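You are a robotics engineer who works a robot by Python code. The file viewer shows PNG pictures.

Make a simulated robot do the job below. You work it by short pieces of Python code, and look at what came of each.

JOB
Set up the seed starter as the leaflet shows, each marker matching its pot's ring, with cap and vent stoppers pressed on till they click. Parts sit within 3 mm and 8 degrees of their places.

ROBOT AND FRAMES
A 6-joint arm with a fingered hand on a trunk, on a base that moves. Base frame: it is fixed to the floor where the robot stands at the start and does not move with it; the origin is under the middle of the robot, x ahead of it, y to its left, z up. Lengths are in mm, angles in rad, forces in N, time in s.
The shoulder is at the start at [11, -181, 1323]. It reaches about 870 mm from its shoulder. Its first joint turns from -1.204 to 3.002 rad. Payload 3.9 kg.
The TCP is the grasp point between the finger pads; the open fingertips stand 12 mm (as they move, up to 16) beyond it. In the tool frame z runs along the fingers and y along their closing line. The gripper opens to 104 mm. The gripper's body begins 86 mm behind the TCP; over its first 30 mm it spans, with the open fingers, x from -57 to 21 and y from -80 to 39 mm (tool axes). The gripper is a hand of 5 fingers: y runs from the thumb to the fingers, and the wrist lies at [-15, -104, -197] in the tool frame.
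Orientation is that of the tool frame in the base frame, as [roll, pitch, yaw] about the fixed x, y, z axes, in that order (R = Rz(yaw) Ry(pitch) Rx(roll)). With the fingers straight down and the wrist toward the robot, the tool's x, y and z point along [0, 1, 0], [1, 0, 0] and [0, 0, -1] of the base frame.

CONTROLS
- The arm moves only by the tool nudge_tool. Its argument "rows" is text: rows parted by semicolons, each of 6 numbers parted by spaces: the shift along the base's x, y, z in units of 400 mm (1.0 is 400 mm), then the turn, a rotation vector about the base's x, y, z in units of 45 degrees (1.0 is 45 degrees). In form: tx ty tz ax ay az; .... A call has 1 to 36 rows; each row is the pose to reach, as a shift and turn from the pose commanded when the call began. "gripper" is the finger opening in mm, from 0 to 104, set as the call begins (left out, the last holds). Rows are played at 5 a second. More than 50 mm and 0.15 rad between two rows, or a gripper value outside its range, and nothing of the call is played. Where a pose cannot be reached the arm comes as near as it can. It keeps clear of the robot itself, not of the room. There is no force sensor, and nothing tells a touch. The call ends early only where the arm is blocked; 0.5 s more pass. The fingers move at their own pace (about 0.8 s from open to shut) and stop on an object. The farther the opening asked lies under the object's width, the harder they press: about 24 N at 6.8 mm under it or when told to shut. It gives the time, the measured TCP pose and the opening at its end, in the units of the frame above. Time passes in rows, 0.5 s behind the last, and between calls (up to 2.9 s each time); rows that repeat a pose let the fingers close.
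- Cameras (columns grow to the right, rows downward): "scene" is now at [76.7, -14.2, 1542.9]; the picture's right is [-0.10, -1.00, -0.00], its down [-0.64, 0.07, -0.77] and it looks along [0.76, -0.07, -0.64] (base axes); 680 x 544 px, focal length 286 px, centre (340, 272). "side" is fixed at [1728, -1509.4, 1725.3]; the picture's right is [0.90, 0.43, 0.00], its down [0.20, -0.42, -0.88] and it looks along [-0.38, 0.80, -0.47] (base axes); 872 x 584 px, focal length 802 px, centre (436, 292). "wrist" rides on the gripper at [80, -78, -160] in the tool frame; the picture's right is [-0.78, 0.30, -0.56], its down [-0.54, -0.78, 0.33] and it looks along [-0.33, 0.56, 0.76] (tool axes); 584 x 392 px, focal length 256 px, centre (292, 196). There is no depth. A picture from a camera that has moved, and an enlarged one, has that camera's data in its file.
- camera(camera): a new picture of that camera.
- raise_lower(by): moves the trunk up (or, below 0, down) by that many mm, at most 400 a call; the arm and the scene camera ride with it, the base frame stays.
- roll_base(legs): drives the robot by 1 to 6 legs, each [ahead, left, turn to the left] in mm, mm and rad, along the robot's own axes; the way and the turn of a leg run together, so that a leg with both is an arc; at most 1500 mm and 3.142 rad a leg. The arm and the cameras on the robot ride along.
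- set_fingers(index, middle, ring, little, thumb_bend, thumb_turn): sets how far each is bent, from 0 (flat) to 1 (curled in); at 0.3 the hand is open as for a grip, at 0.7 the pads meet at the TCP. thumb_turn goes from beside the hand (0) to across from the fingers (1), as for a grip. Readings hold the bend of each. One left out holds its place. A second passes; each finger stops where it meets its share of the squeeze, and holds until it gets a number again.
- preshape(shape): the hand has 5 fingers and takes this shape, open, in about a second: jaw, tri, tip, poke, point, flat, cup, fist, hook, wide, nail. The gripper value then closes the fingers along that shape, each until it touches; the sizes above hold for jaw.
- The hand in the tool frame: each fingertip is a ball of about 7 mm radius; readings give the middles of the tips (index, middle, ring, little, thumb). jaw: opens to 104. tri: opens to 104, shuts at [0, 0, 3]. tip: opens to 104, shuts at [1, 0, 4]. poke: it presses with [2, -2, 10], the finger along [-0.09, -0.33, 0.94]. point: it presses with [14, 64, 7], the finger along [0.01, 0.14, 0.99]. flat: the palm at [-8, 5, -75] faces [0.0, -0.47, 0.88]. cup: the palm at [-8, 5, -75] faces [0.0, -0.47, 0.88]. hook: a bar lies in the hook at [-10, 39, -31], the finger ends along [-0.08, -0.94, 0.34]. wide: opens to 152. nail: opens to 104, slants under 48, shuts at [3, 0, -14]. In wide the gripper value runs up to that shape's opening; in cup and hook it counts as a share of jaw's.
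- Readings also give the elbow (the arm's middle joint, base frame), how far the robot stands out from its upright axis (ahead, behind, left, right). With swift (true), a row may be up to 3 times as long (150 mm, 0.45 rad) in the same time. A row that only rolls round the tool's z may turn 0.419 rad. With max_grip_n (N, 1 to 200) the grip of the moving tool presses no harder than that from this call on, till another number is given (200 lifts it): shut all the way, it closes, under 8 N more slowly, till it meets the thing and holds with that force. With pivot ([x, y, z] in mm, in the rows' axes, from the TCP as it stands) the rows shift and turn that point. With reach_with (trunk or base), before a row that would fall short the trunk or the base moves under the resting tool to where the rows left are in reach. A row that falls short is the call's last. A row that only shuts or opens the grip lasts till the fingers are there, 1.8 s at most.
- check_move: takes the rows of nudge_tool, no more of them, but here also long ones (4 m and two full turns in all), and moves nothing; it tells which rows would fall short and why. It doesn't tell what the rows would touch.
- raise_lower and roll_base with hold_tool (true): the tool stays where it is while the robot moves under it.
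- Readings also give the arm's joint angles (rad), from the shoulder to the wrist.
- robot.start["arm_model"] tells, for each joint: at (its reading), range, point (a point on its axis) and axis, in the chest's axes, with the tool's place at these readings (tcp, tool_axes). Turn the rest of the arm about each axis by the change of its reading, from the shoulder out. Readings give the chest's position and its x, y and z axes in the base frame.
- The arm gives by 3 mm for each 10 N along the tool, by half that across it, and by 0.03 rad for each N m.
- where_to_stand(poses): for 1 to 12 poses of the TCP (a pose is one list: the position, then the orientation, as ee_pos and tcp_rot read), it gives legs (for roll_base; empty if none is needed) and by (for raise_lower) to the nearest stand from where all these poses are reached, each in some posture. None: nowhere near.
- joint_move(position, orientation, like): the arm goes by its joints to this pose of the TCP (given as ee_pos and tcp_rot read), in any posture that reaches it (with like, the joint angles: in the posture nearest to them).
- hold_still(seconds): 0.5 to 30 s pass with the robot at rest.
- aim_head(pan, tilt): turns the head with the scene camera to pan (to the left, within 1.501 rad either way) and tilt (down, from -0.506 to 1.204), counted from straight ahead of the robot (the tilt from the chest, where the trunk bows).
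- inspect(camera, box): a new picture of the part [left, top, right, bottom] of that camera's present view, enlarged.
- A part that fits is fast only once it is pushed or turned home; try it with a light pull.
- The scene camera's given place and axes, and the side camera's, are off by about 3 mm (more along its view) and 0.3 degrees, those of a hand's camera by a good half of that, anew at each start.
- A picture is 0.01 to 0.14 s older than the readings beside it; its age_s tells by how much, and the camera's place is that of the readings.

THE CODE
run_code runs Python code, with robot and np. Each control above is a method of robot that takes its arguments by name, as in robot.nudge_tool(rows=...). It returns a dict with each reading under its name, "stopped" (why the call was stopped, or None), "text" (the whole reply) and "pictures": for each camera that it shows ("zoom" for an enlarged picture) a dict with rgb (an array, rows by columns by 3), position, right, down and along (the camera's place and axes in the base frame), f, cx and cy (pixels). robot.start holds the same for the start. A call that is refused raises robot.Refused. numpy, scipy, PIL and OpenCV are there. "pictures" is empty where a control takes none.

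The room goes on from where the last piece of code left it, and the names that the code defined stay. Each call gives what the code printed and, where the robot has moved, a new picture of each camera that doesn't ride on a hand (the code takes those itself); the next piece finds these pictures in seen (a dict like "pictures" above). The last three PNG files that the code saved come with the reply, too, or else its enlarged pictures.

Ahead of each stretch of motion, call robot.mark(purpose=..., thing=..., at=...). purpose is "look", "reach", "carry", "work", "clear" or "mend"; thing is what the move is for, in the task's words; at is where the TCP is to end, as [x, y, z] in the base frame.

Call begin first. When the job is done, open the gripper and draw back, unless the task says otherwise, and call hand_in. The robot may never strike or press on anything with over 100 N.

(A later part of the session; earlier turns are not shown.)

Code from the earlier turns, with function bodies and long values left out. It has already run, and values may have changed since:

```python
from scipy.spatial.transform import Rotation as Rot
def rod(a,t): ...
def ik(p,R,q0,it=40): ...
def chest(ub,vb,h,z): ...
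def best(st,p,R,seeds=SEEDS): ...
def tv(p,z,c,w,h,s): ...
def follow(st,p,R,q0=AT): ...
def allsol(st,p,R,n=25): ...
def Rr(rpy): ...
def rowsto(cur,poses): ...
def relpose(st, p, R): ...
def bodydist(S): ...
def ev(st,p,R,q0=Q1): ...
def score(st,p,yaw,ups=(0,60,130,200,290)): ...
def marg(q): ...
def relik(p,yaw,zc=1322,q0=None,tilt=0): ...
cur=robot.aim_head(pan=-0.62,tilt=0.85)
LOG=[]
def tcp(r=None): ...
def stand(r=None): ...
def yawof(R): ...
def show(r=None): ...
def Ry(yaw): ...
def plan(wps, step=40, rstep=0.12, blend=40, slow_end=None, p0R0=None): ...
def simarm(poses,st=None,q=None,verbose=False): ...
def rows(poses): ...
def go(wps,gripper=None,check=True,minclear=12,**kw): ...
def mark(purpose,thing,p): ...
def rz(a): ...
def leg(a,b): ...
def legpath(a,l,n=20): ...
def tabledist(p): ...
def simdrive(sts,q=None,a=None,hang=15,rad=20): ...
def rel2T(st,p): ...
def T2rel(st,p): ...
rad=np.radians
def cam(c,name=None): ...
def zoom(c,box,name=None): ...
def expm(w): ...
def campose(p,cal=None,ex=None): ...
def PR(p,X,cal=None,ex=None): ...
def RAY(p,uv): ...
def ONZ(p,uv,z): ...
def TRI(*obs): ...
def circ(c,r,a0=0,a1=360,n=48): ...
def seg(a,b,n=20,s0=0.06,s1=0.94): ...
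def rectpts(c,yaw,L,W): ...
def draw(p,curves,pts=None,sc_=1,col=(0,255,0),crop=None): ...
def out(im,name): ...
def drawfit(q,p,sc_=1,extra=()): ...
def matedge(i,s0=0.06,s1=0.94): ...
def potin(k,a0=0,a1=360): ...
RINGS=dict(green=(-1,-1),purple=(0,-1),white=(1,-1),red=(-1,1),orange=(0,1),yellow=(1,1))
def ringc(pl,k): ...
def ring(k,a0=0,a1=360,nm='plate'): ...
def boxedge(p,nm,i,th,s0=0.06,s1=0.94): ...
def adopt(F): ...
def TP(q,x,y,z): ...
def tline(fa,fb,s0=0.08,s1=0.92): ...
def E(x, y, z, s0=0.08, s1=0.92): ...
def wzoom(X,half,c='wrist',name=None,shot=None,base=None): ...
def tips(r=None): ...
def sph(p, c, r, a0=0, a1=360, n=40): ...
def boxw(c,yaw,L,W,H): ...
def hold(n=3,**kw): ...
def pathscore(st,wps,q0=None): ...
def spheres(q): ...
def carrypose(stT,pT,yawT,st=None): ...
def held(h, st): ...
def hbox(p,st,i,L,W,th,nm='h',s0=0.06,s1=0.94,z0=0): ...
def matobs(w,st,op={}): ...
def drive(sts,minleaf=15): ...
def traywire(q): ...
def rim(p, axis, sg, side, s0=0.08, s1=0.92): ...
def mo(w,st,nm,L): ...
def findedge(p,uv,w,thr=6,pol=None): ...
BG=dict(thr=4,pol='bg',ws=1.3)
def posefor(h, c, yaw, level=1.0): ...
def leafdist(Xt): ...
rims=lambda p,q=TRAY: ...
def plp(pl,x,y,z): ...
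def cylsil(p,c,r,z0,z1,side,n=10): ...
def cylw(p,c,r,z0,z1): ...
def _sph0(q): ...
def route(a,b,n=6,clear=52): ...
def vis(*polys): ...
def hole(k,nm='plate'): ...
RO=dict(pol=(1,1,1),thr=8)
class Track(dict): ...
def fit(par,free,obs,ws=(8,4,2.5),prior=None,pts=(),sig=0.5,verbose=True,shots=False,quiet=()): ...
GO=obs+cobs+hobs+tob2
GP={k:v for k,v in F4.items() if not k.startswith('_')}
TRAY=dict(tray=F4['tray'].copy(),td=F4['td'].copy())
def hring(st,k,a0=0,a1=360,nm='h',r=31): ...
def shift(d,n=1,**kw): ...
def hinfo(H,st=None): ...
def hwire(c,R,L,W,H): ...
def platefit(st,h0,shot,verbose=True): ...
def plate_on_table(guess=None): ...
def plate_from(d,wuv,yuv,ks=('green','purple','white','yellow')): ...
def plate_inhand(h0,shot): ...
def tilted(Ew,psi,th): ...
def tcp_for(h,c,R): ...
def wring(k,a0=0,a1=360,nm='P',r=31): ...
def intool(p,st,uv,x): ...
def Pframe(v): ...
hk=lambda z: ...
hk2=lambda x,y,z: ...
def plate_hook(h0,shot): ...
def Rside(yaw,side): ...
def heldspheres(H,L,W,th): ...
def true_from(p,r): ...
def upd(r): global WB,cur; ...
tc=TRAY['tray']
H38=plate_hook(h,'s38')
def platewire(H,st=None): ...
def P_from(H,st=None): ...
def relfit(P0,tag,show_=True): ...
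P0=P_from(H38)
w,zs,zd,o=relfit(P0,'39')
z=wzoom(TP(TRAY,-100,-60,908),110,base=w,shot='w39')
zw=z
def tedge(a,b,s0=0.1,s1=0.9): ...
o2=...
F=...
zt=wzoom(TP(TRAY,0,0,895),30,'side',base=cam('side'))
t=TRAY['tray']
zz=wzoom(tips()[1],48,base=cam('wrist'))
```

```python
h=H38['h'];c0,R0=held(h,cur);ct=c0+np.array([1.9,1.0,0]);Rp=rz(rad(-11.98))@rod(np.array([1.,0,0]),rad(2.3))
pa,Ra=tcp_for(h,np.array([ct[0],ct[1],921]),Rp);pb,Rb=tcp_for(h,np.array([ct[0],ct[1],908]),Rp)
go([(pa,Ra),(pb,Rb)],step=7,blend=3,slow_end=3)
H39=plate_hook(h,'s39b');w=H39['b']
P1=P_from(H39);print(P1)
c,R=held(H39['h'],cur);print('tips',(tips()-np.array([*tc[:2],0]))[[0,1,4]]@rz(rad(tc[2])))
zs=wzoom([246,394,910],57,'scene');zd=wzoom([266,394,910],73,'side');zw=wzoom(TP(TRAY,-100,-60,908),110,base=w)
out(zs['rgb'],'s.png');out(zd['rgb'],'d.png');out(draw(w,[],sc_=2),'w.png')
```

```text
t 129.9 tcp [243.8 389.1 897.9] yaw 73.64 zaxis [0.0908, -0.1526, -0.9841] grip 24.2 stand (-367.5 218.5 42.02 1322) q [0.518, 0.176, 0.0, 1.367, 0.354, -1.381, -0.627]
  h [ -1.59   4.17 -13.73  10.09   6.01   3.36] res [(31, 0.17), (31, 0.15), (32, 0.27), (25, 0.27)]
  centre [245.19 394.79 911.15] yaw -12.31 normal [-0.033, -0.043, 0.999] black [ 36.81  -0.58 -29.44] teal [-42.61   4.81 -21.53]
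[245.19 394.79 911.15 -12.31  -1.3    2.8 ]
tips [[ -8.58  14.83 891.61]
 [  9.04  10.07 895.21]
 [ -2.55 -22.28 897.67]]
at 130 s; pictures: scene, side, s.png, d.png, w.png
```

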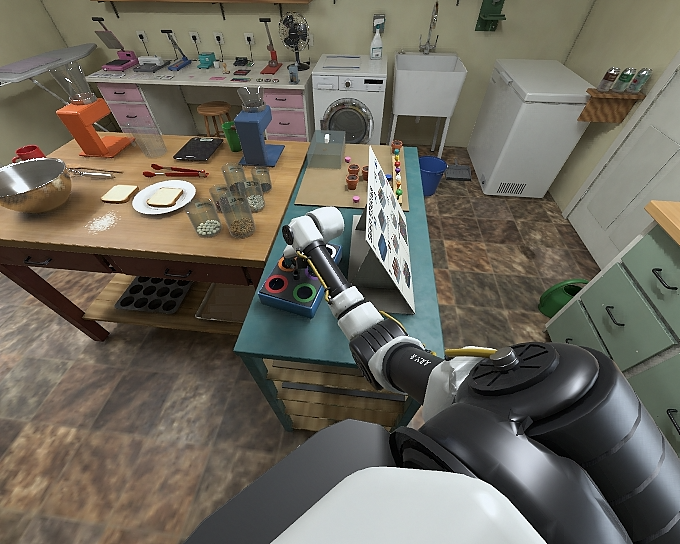

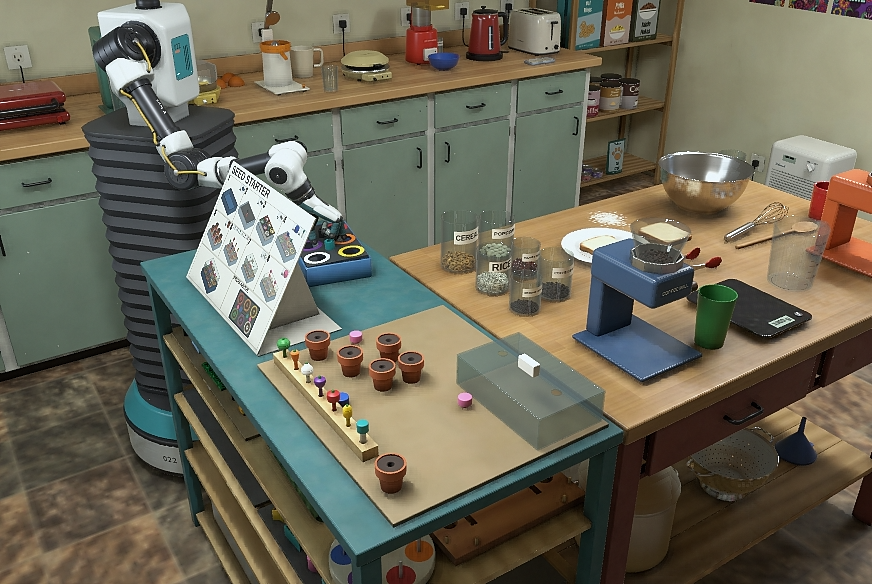

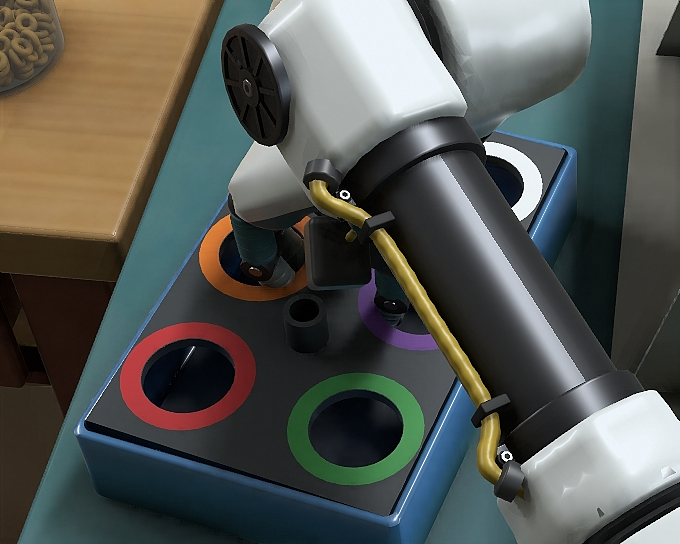

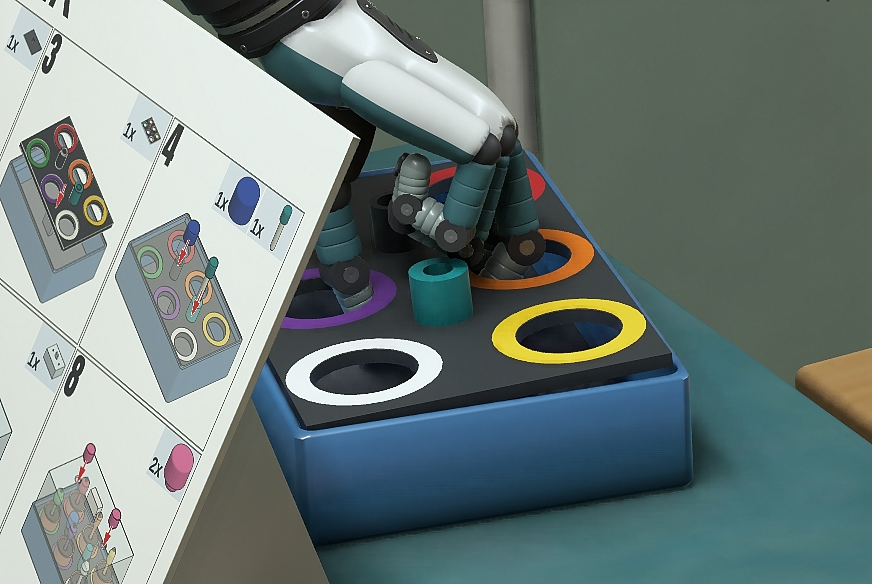

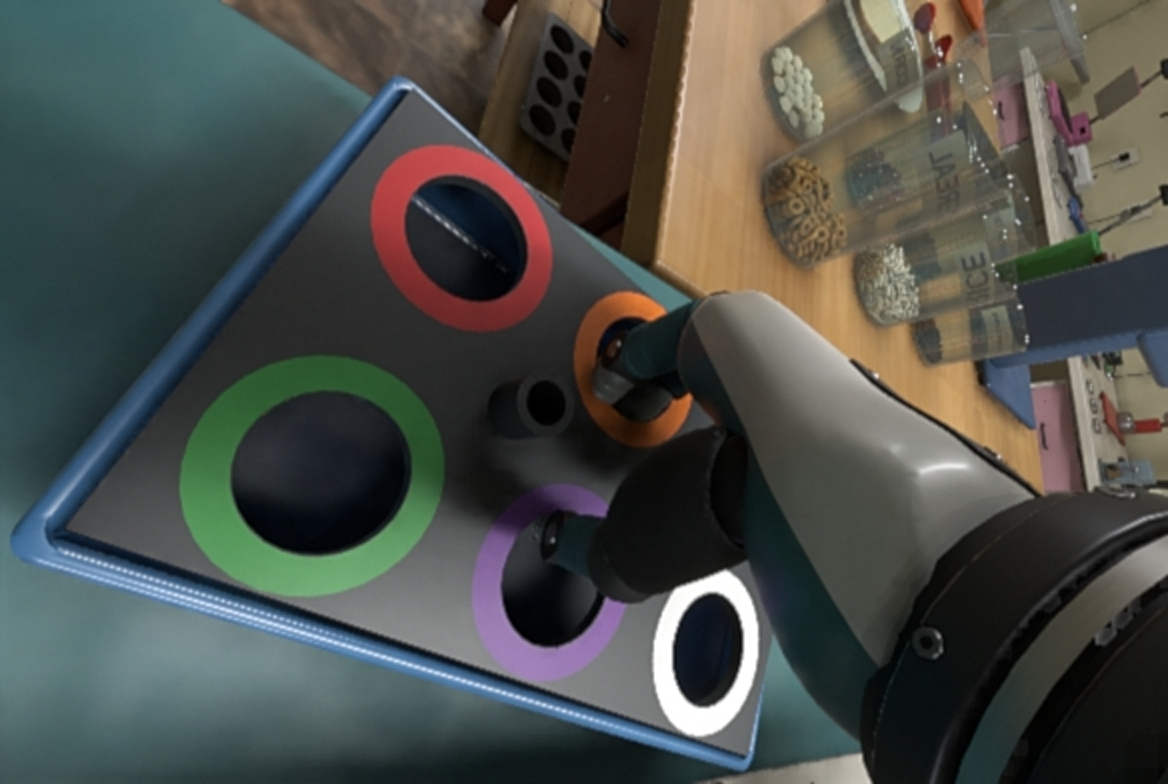

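```python
print(pb,Rb[:,2],yawof(Rb))
wb=cam('wrist');st=true_from(wb,cur);print(tcp(st)[0],tcp(st)[1][:,2],cur['fingertips'],cur['bend'])
P0=P_from(H39)
w,zs,zd,o=relfit(P0,'40');zw=wzoom(TP(TRAY,-100,-60,908),110,base=w,shot='w40')
o2=o+[(zw,rim(zw,'x',-1,1,0.04,0.42),BG),(zw,rim(zw,'y',-1,1,0.06,0.36),BG),
 (zs,tedge((-125.25,80,861),(-125.25,-80,861),0.08,0.75),BG),(zs,tedge((125,-80.17,861),(-125,-80.17,861),0.04,0.2),BG),(zs,rim(zs,'x',1,1,0.04,0.3),BG),
 (zd,tedge((125.25,80,861),(125.25,-80,861),0.06,0.9),BG),(zd,rim(zd,'x',1,1,0.78,0.96),BG)]
F=fit(dict(P=P0,tray=TRAY['tray'],td=TRAY['td']),['P','tray'],o2,ws=(5,3),shots=True,prior={'tray':(TRAY['tray'],[1.5,1.5,0.5])})
print('plate - tray',rz(-rad(tc[2]))[:2,:2]@(F['P'][:2]-F['tray'][:2]),F['P'][3]-F['tray'][2])
z=wzoom(TP(TRAY,120,50,908),30,'side');out(z['rgb'],'d.png')
z=wzoom(TP(TRAY,-120,50,908),28,'scene');out(z['rgb'],'s.png')
z=wzoom(TP(TRAY,80,-42,905),48,'wrist');out(draw(z,[],sc_=2),'w.png')
```

```text
[244.45 388.51 895.06] [ 0.09 -0.15 -0.98] 73.82784708052291
[243.76 389.14 897.94] [ 0.09 -0.15 -0.98] [[8.8, 20.0, 2.8], [-9.4, 16.2, 2.0], [-25.8, -4.8, -65.4], [-36.9, -5.2, -69.7], [-0.2, -17.0, 2.4]] [0.6, 0.65, 1.0, 1.0, 0.61, 1.0]
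P [245.83 394.63 911.   -12.25  -1.4    2.88] +- [0.35, 0.36, 0.08, 0.04, 0.04, 0.05]
tray [245.74 394.35 -11.96] +- [0.35, 0.37, 0.05]
ex_w40 [-0.1   1.5  -1.65  0.1   0.35  0.37] +- [0.75, 0.66, 0.74, 0.28, 0.34, 0.24]
ex_s40 [-0.78 -0.07  0.52 -0.18 -0.03 -0.39] +- [0.52, 0.54, 0.77, 0.36, 0.35, 0.36]
ex_d40 [ 0.49  0.02 -0.34 -0.04 -0.06  0.04] +- [0.23, 0.28, 0.7, 0.39, 0.39, 0.39]
res [(3, (23, 0.46)), (12, (5, 3.74)), (15, (19, 2.53))]
plate - tray [0.04 0.3 ] -0.29277856158697624
at 130 s; pictures: d.png, s.png, w.png
```

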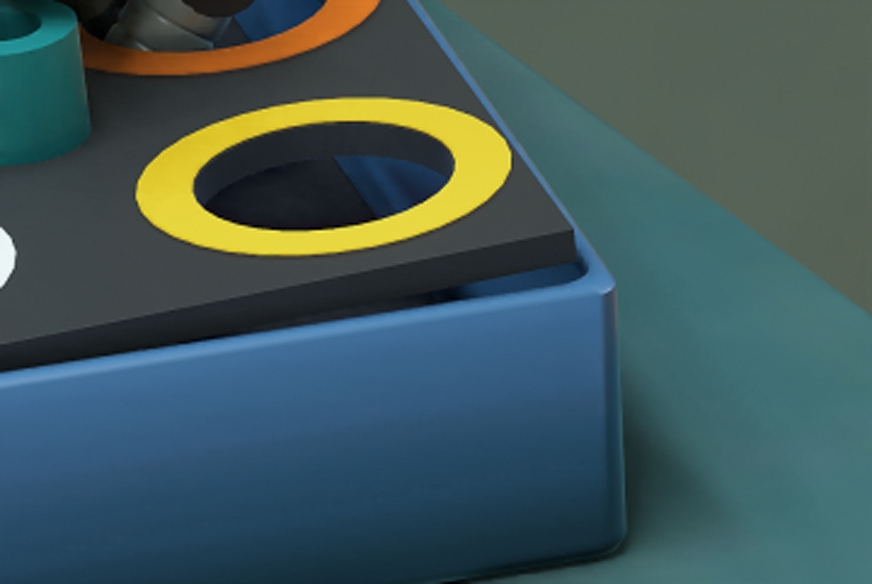

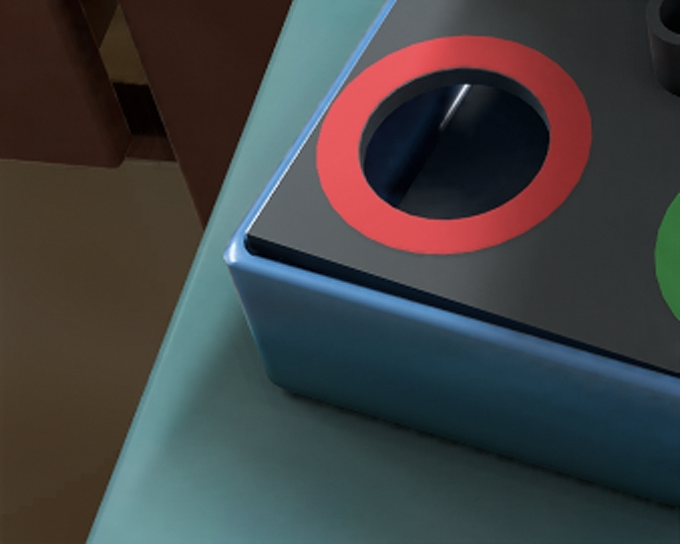

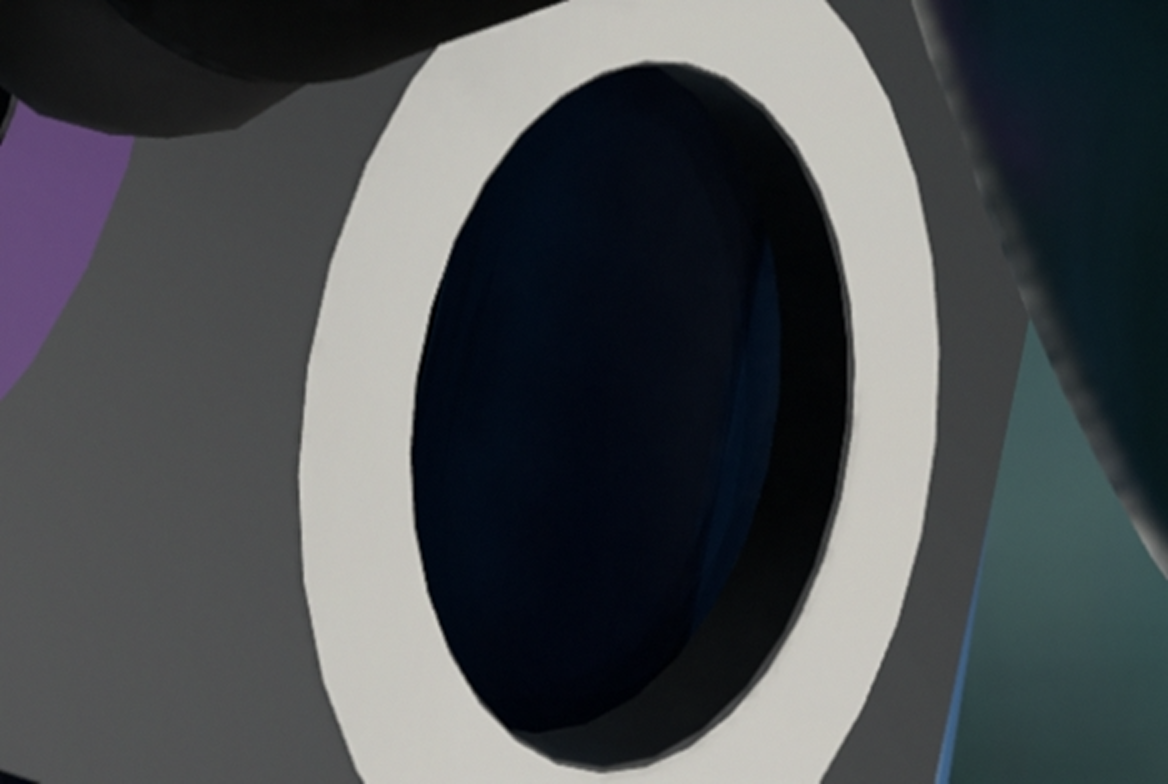

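```python
h=H39['h'];c0,R0=held(h,cur);p0,Rt0=tcp()
Rp=rz(rad(-12.05))@rod(np.array([1.,0,0]),rad(-2.3));piv=c0+R0@np.array([9,10,-4.]);dR=Rp@R0.T
p1=piv+dR@(p0-piv)+np.array([0,0,2.6]);R1=dR@Rt0;print(p1-p0)
go([(p1,R1)],step=6,rstep=0.04,slow_end=2)
H40=plate_hook(h,'s41');print(P_from(H40));print('tips',(tips()-np.array([*tc[:2],0]))[[0,1,4]]@rz(rad(tc[2])),cur['bend'])
zs=wzoom([246,394,910],57,'scene');zd=wzoom([266,394,910],73,'side')
out(zs['rgb'],'s.png');out(zd['rgb'],'d.png')
```

```text
[-0.32 -0.79  4.28]
t 131.1 tcp [244.7 388.4 899.5] yaw 73.83 zaxis [0.0521, -0.2303, -0.9717] grip 23.9 stand (-367.5 218.5 42.02 1322) q [0.579, 0.152, 0.0, 1.293, 0.295, -1.454, -0.63]
  h [ -1.75   4.36 -13.92  10.55   7.37   3.78] res [(31, 0.18), (31, 0.17), (32, 0.25), (27, 0.26)]
  centre [246.8  395.22 912.28] yaw -11.93 normal [0.029, 0.023, 0.999] black [ 36.23  -0.87 -30.47] teal [-42.94   5.3  -20.76]
[246.8  395.22 912.28 -11.93   1.35  -1.65]
tips [[ -7.72  13.64 891.6 ]
 [  9.84   8.53 895.34]
 [ -1.49 -22.81 900.69]] [0.6, 0.64, 1.0, 1.0, 0.61, 1.0]
at 131 s; pictures: scene, side, s.png, d.png
```

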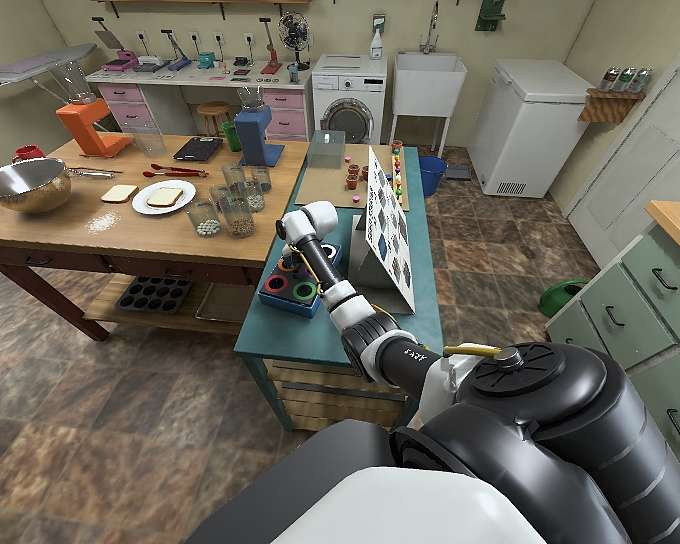

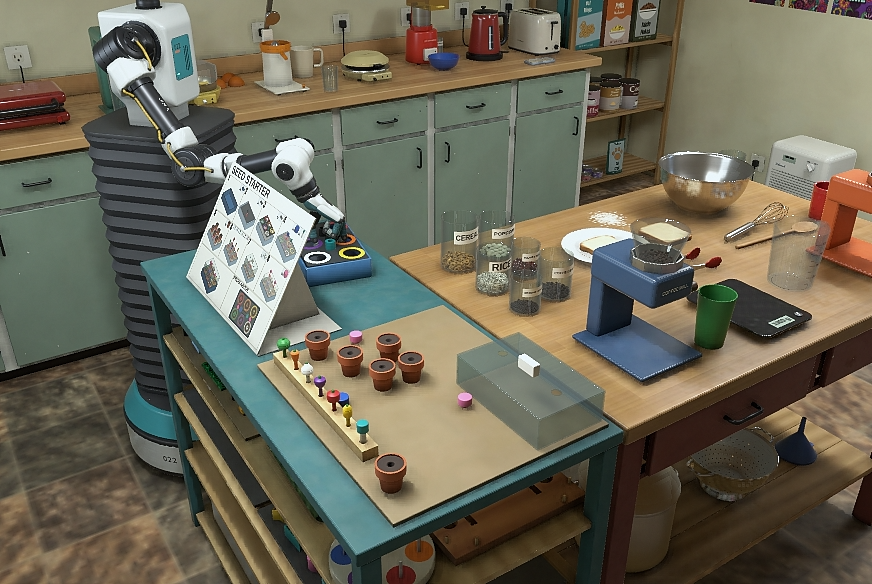

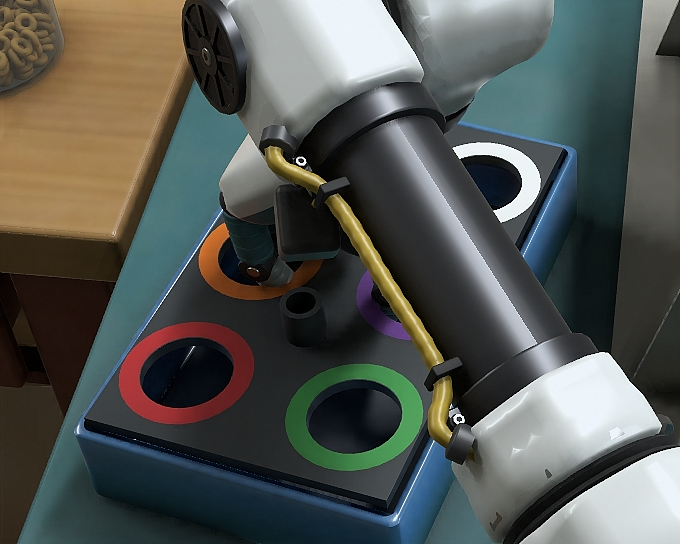

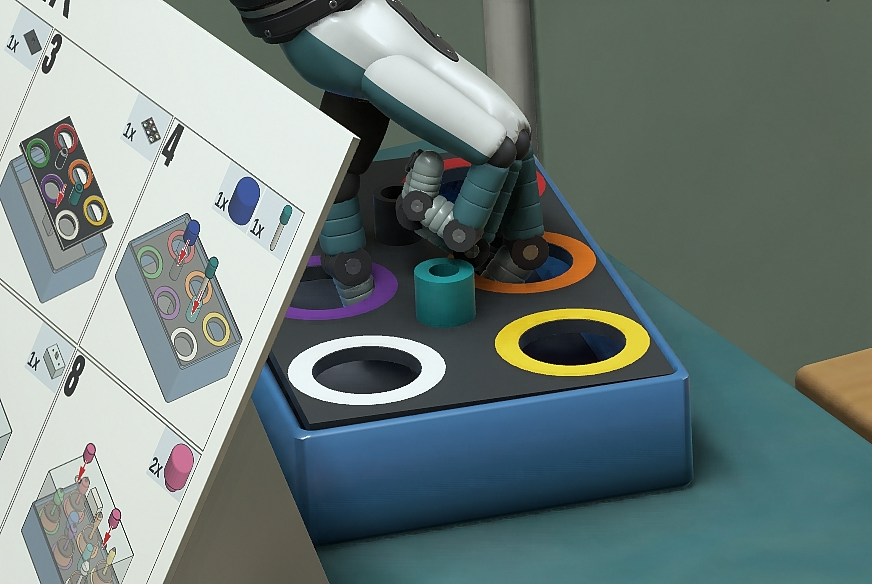

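```python
upd(robot.set_fingers(index=0.50,middle=0.50));show()
H41=plate_hook(H40['h']+np.array([0,0,3,-4,0,0]),'s42');print(P_from(H41));print('tips',(tips()-np.array([*tc[:2],0]))[[0,1,4]]@rz(rad(tc[2])),cur['bend'])
zs=wzoom([246,394,910],57,'scene');zd=wzoom([266,394,910],73,'side')
out(zs['rgb'],'s.png');out(zd['rgb'],'d.png');out(draw(H41['b'],platewire(H41),sc_=2),'w.png')
```

```text
t 132.3 tcp [244.5 388.2 899. ] yaw 73.84 zaxis [0.0499, -0.2325, -0.9713] grip 36.3 stand (-367.5 218.5 42.02 1322) q [0.583, 0.15, 0.0, 1.29, 0.293, -1.456, -0.63]
  h [-0.74  5.98 -8.12 15.25  6.69  3.38] res [(31, 0.16), (32, 0.18), (32, 0.24), (23, 0.26)]
  centre [246.44 395.53 905.7 ] yaw -11.98 normal [-0.0, -0.051, 0.999] black [ 37.44  -0.07 -23.9 ] teal [-41.88   5.81 -15.32]
[246.44 395.53 905.7  -11.98   0.6    2.88]
tips [[ -6.9   24.86 886.79]
 [  9.38  20.94 891.76]
 [ -2.16 -25.32 899.71]] [0.51, 0.54, 1.0, 1.0, 0.6, 1.0]
at 132 s; pictures: scene, side, s.png, d.png, w.png
```

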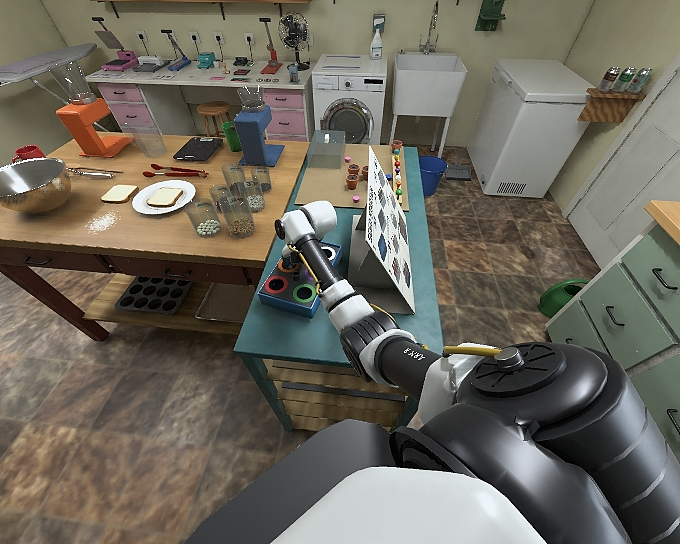

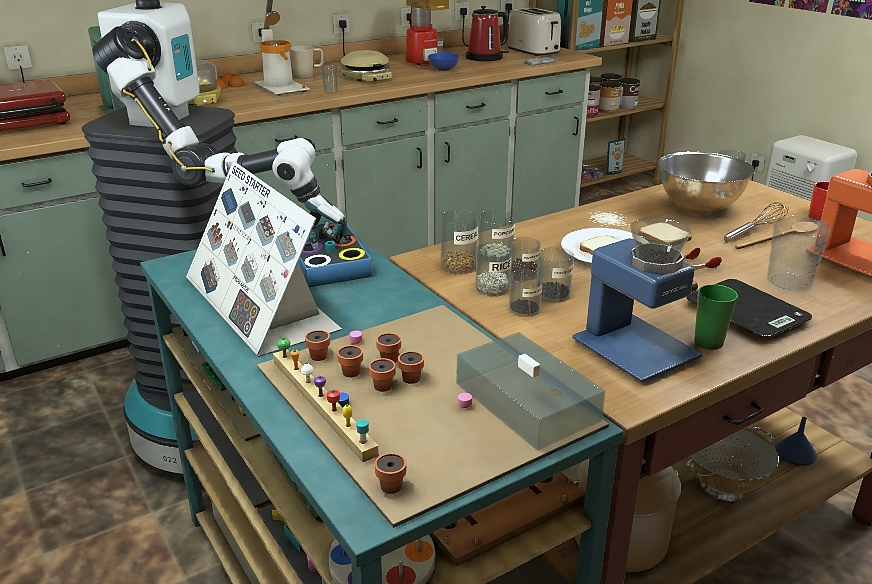

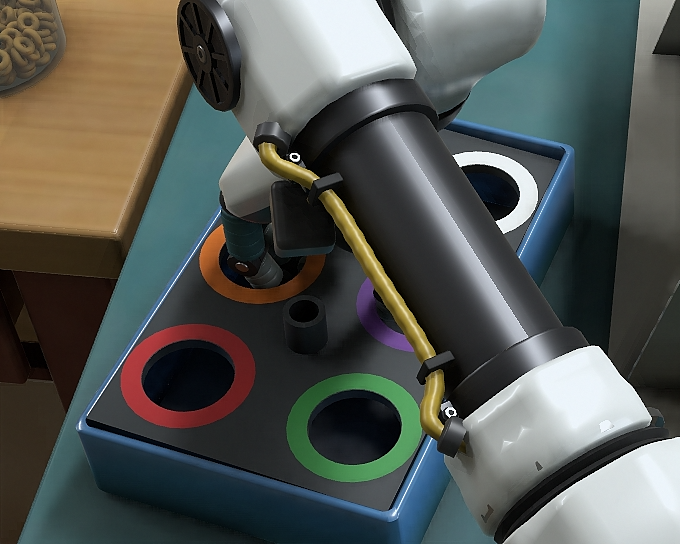

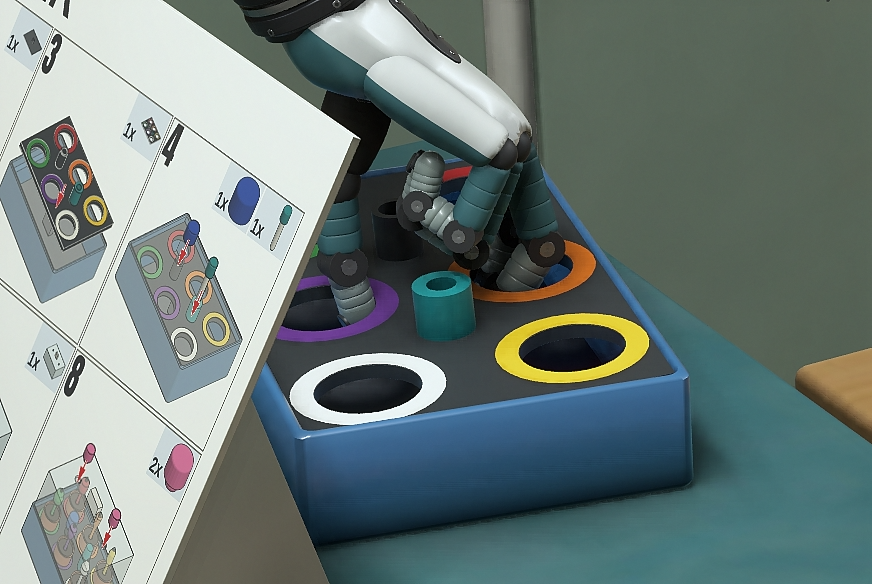

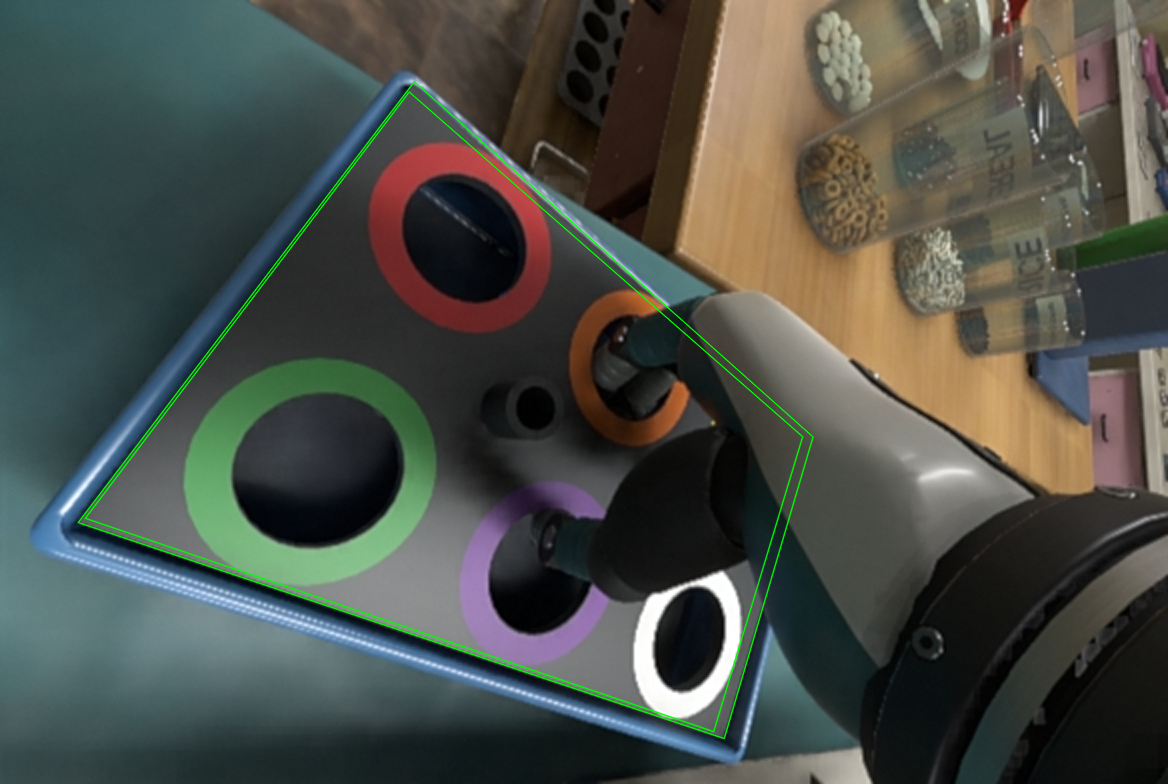

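```python
p0,Rt0=tcp();ex,ey=rz(rad(tc[2]))[:,0],rz(rad(tc[2]))[:,1]
piv=tips()[[0,1]].mean(0);dR=rod(ex,rad(4.0));p1=piv+dR@(p0-piv)+np.array([0,0,-5.5])+ey*0.5;R1=dR@Rt0
go([(p1,R1)],step=5,rstep=0.04,slow_end=2)
H42=plate_hook(H41['h']+np.array([0,0,0,-6,0,0]),'s43');print(P_from(H42));print('tips',(tips()-np.array([*tc[:2],0]))[[0,1,4]]@rz(rad(tc[2])),cur['bend'])
```

```text
t 133.4 tcp [245.1 388.6 891.9] yaw 73.99 zaxis [0.0635, -0.1717, -0.9831] grip 36.0 stand (-367.5 218.5 42.02 1322) q [0.539, 0.175, 0.0, 1.325, 0.358, -1.396, -0.63]
  h [ -0.61   6.27 -10.03   8.96   5.85   3.62] res [(31, 0.15), (32, 0.2), (32, 0.19), (26, 0.28)]
  centre [246.74 396.11 900.85] yaw -11.90 normal [-0.002, -0.003, 1.0] black [ 37.82   1.62 -25.68] teal [-41.6    7.27 -17.96]
[246.74 396.11 900.85 -11.9   -0.06   0.21]
tips [[ -6.47  26.04 881.61]
 [  9.89  26.62 884.37]
 [ -1.48 -23.4  891.52]] [0.51, 0.51, 1.0, 1.0, 0.62, 1.0]
at 133 s; pictures: scene, side, 474_zoom.png, 475_zoom.png, 476_zoom.png
```

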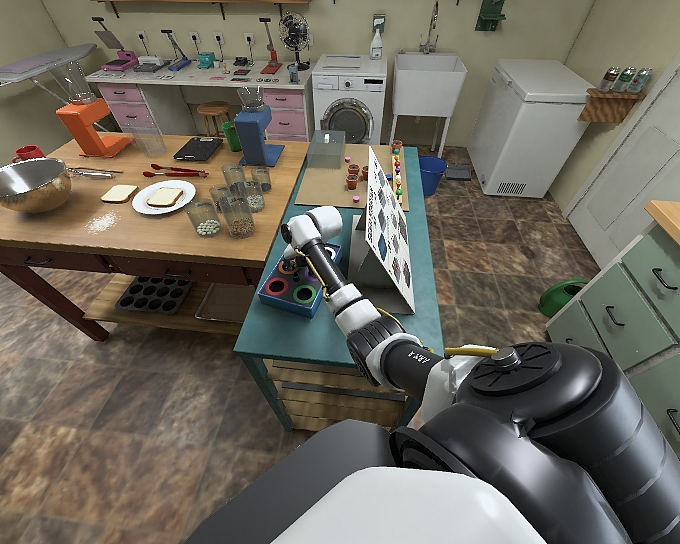

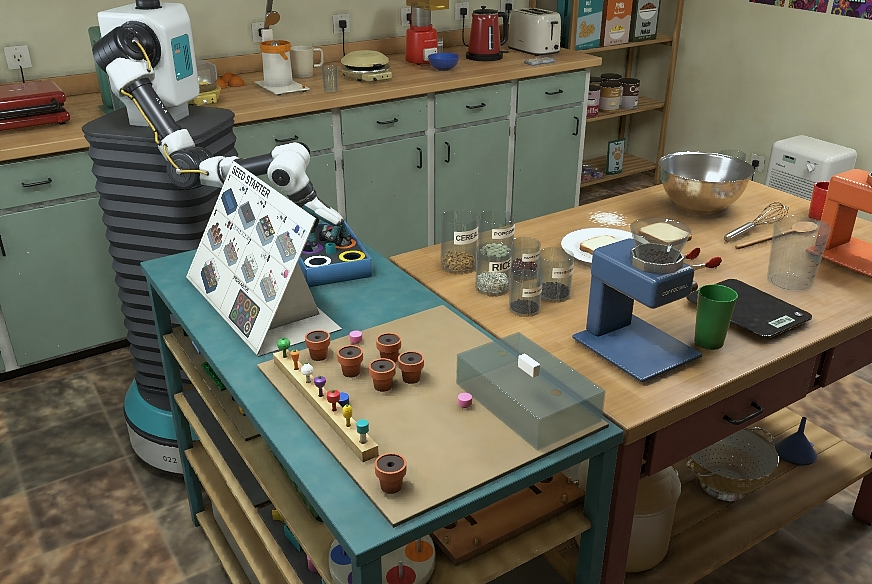

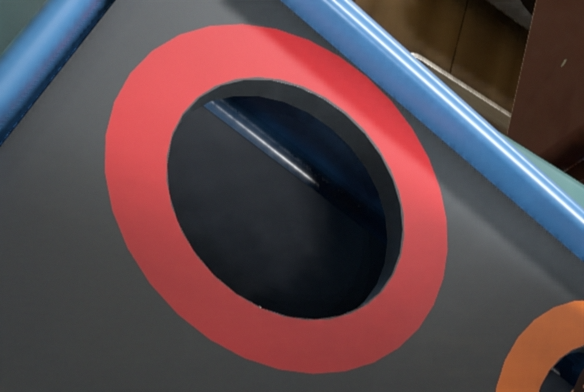

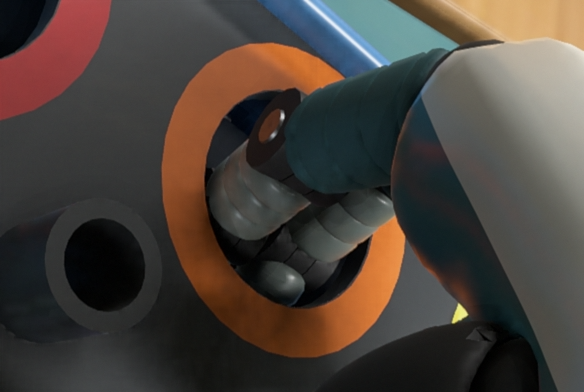

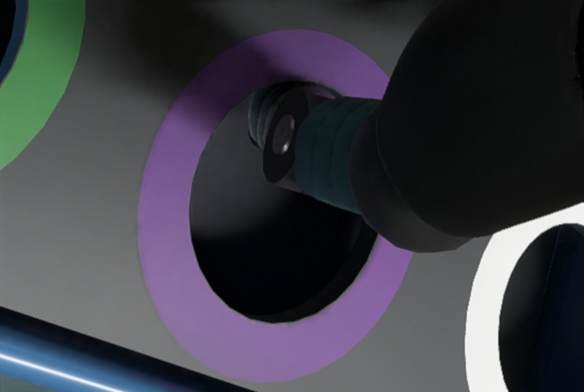

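```python
HELD=[];p0,Rt0=tcp();mark('clear','ring plate',p0+ey*10+[0,0,55])
Z=np.array([0,0,1.])
ps=[p0,p0+ey*2.5+Z*4,p0+ey*6+Z*11,p0+ey*9+Z*21,p0+ey*10+Z*36,p0+ey*10+Z*55]
upd(robot.nudge_tool(rows=rows([(p,Rt0) for p in ps]),gripper=63));show()
P0=P_from(H42,LOG[-2])
w,zs,zd,o=relfit(P0,'44');zw=wzoom(TP(TRAY,-100,-60,908),110,base=w,shot='w44');zw2=wzoom(TP(TRAY,-70,70,908),90,base=w,shot='w44')
o2=o+[(zw,rim(zw,'x',-1,1,0.04,0.42),BG),(zw,rim(zw,'y',-1,1,0.06,0.36),BG),(zw2,rim(zw2,'x',1,1,0.04,0.25),BG),
 (zs,tedge((-125.25,80,861),(-125.25,-80,861),0.08,0.75),BG),
 (zd,tedge((125.25,80,861),(125.25,-80,861),0.06,0.9),BG)]
F=fit(dict(P=P0,tray=TRAY['tray'],td=TRAY['td']),['P','tray'],o2,ws=(6,3),shots=True,prior={'tray':(TRAY['tray'],[2.5,2.5,0.8])},quiet=('ex',))
print('plate - tray',rz(-rad(tc[2]))[:2,:2]@(F['P'][:2]-F['tray'][:2]),F['P'][3]-F['tray'][2])
out(draw(w,[],sc_=2),'w.png');out(zd['rgb'],'d.png');z=wzoom([825,145,890],50,'side');out(z['rgb'],'d2.png')
```

```text
t 135.4 tcp [246.  399.7 948.5] yaw 73.93 zaxis [0.0624, -0.1708, -0.9833] grip 64.0 stand (-367.5 218.5 42.02 1322) q [0.604, 0.168, 0.0, 1.403, 0.344, -1.532, -0.59]
P [245.27 396.94 901.73 -12.01   0.25  -0.  ] +- [0.37, 0.38, 0.07, 0.05, 0.05, 0.06]
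tray [245.25 395.36 -12.03] +- [0.37, 0.39, 0.06]
res [(31, 0.16), (32, 0.39), (32, 0.19), (32, 0.24), (18, 0.2), (32, 0.15), (31, 0.18), (32, 0.18), (32, 0.18), (20, 0.27), (18, 0.28), (20, 0.34), (6, 1.85), (20, 0.25)]
plate - tray [-0.31  1.55] 0.02693635076126455
at 135 s; pictures: scene, side, w.png, d.png, d2.png
```

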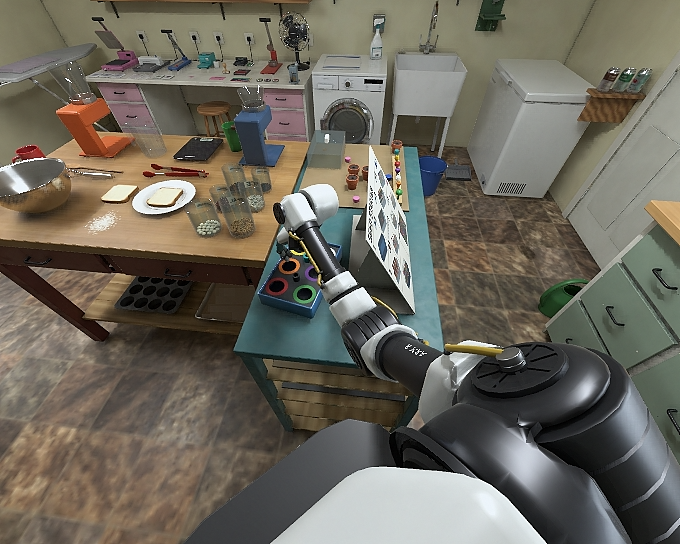

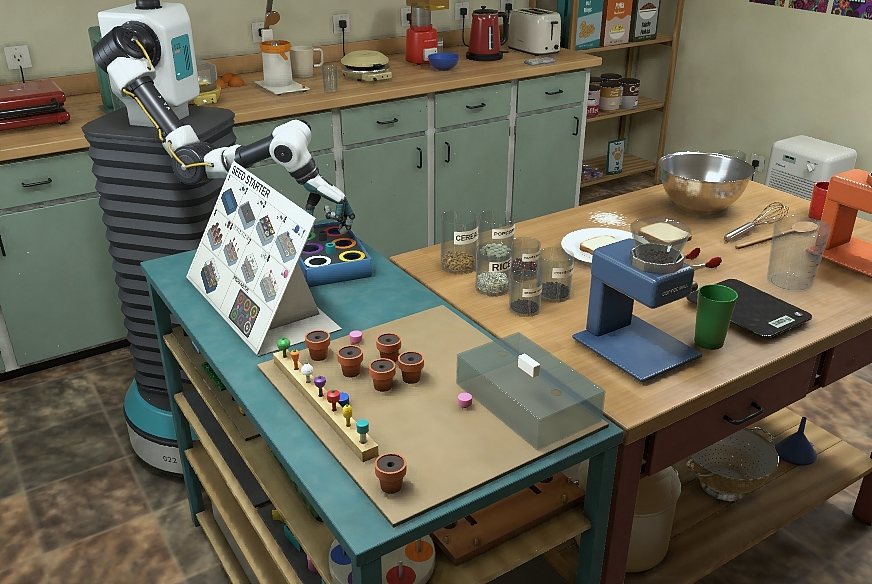

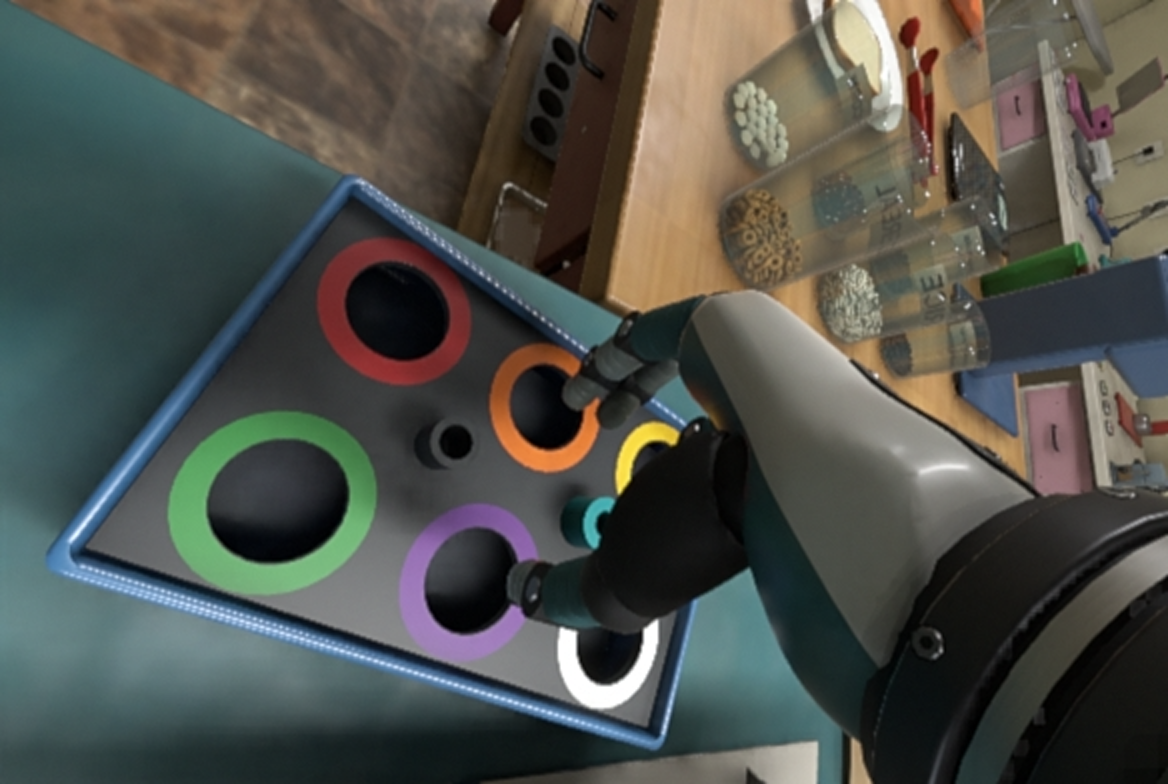

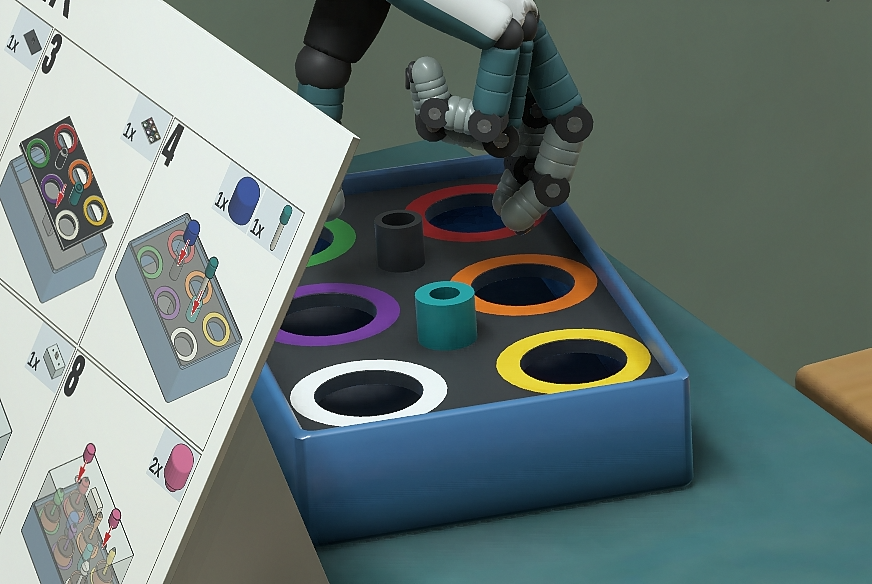

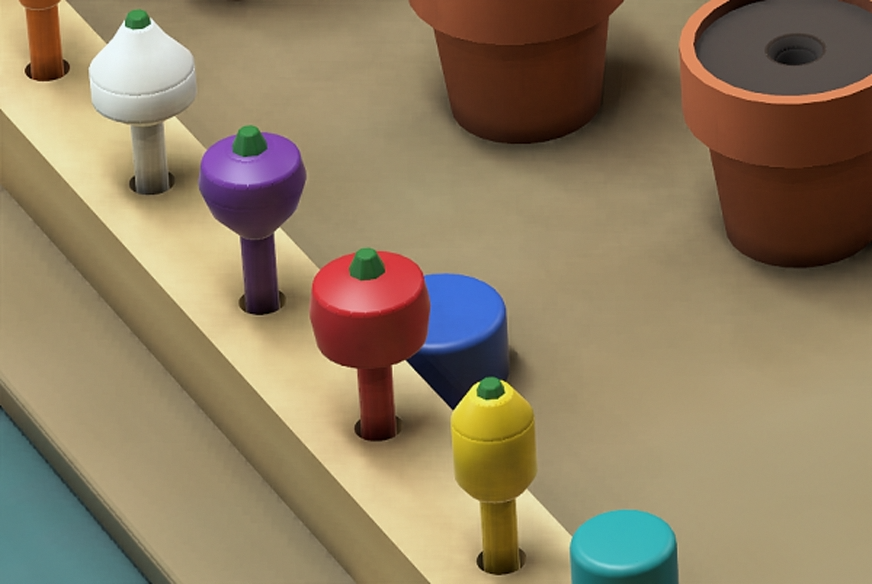

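```python
PL=F['P'].copy();PL[4:]=0;TRAY2=dict(tray=F['tray'].copy(),td=TRAY['td'])
zs=wzoom([825,135,900],57,'scene',shot='s45');out(draw(zs,[],sc_=2),'s.png')
zd=wzoom([825,135,900],73,'side',shot='d45');out(draw(zd,[],sc_=1.5),'d.png')
z=wzoom([430,165,1030],73,'side');out(draw(z,[],sc_=1.5),'l.png')
```

```text
at 135 s; pictures: s.png, d.png, l.png
```

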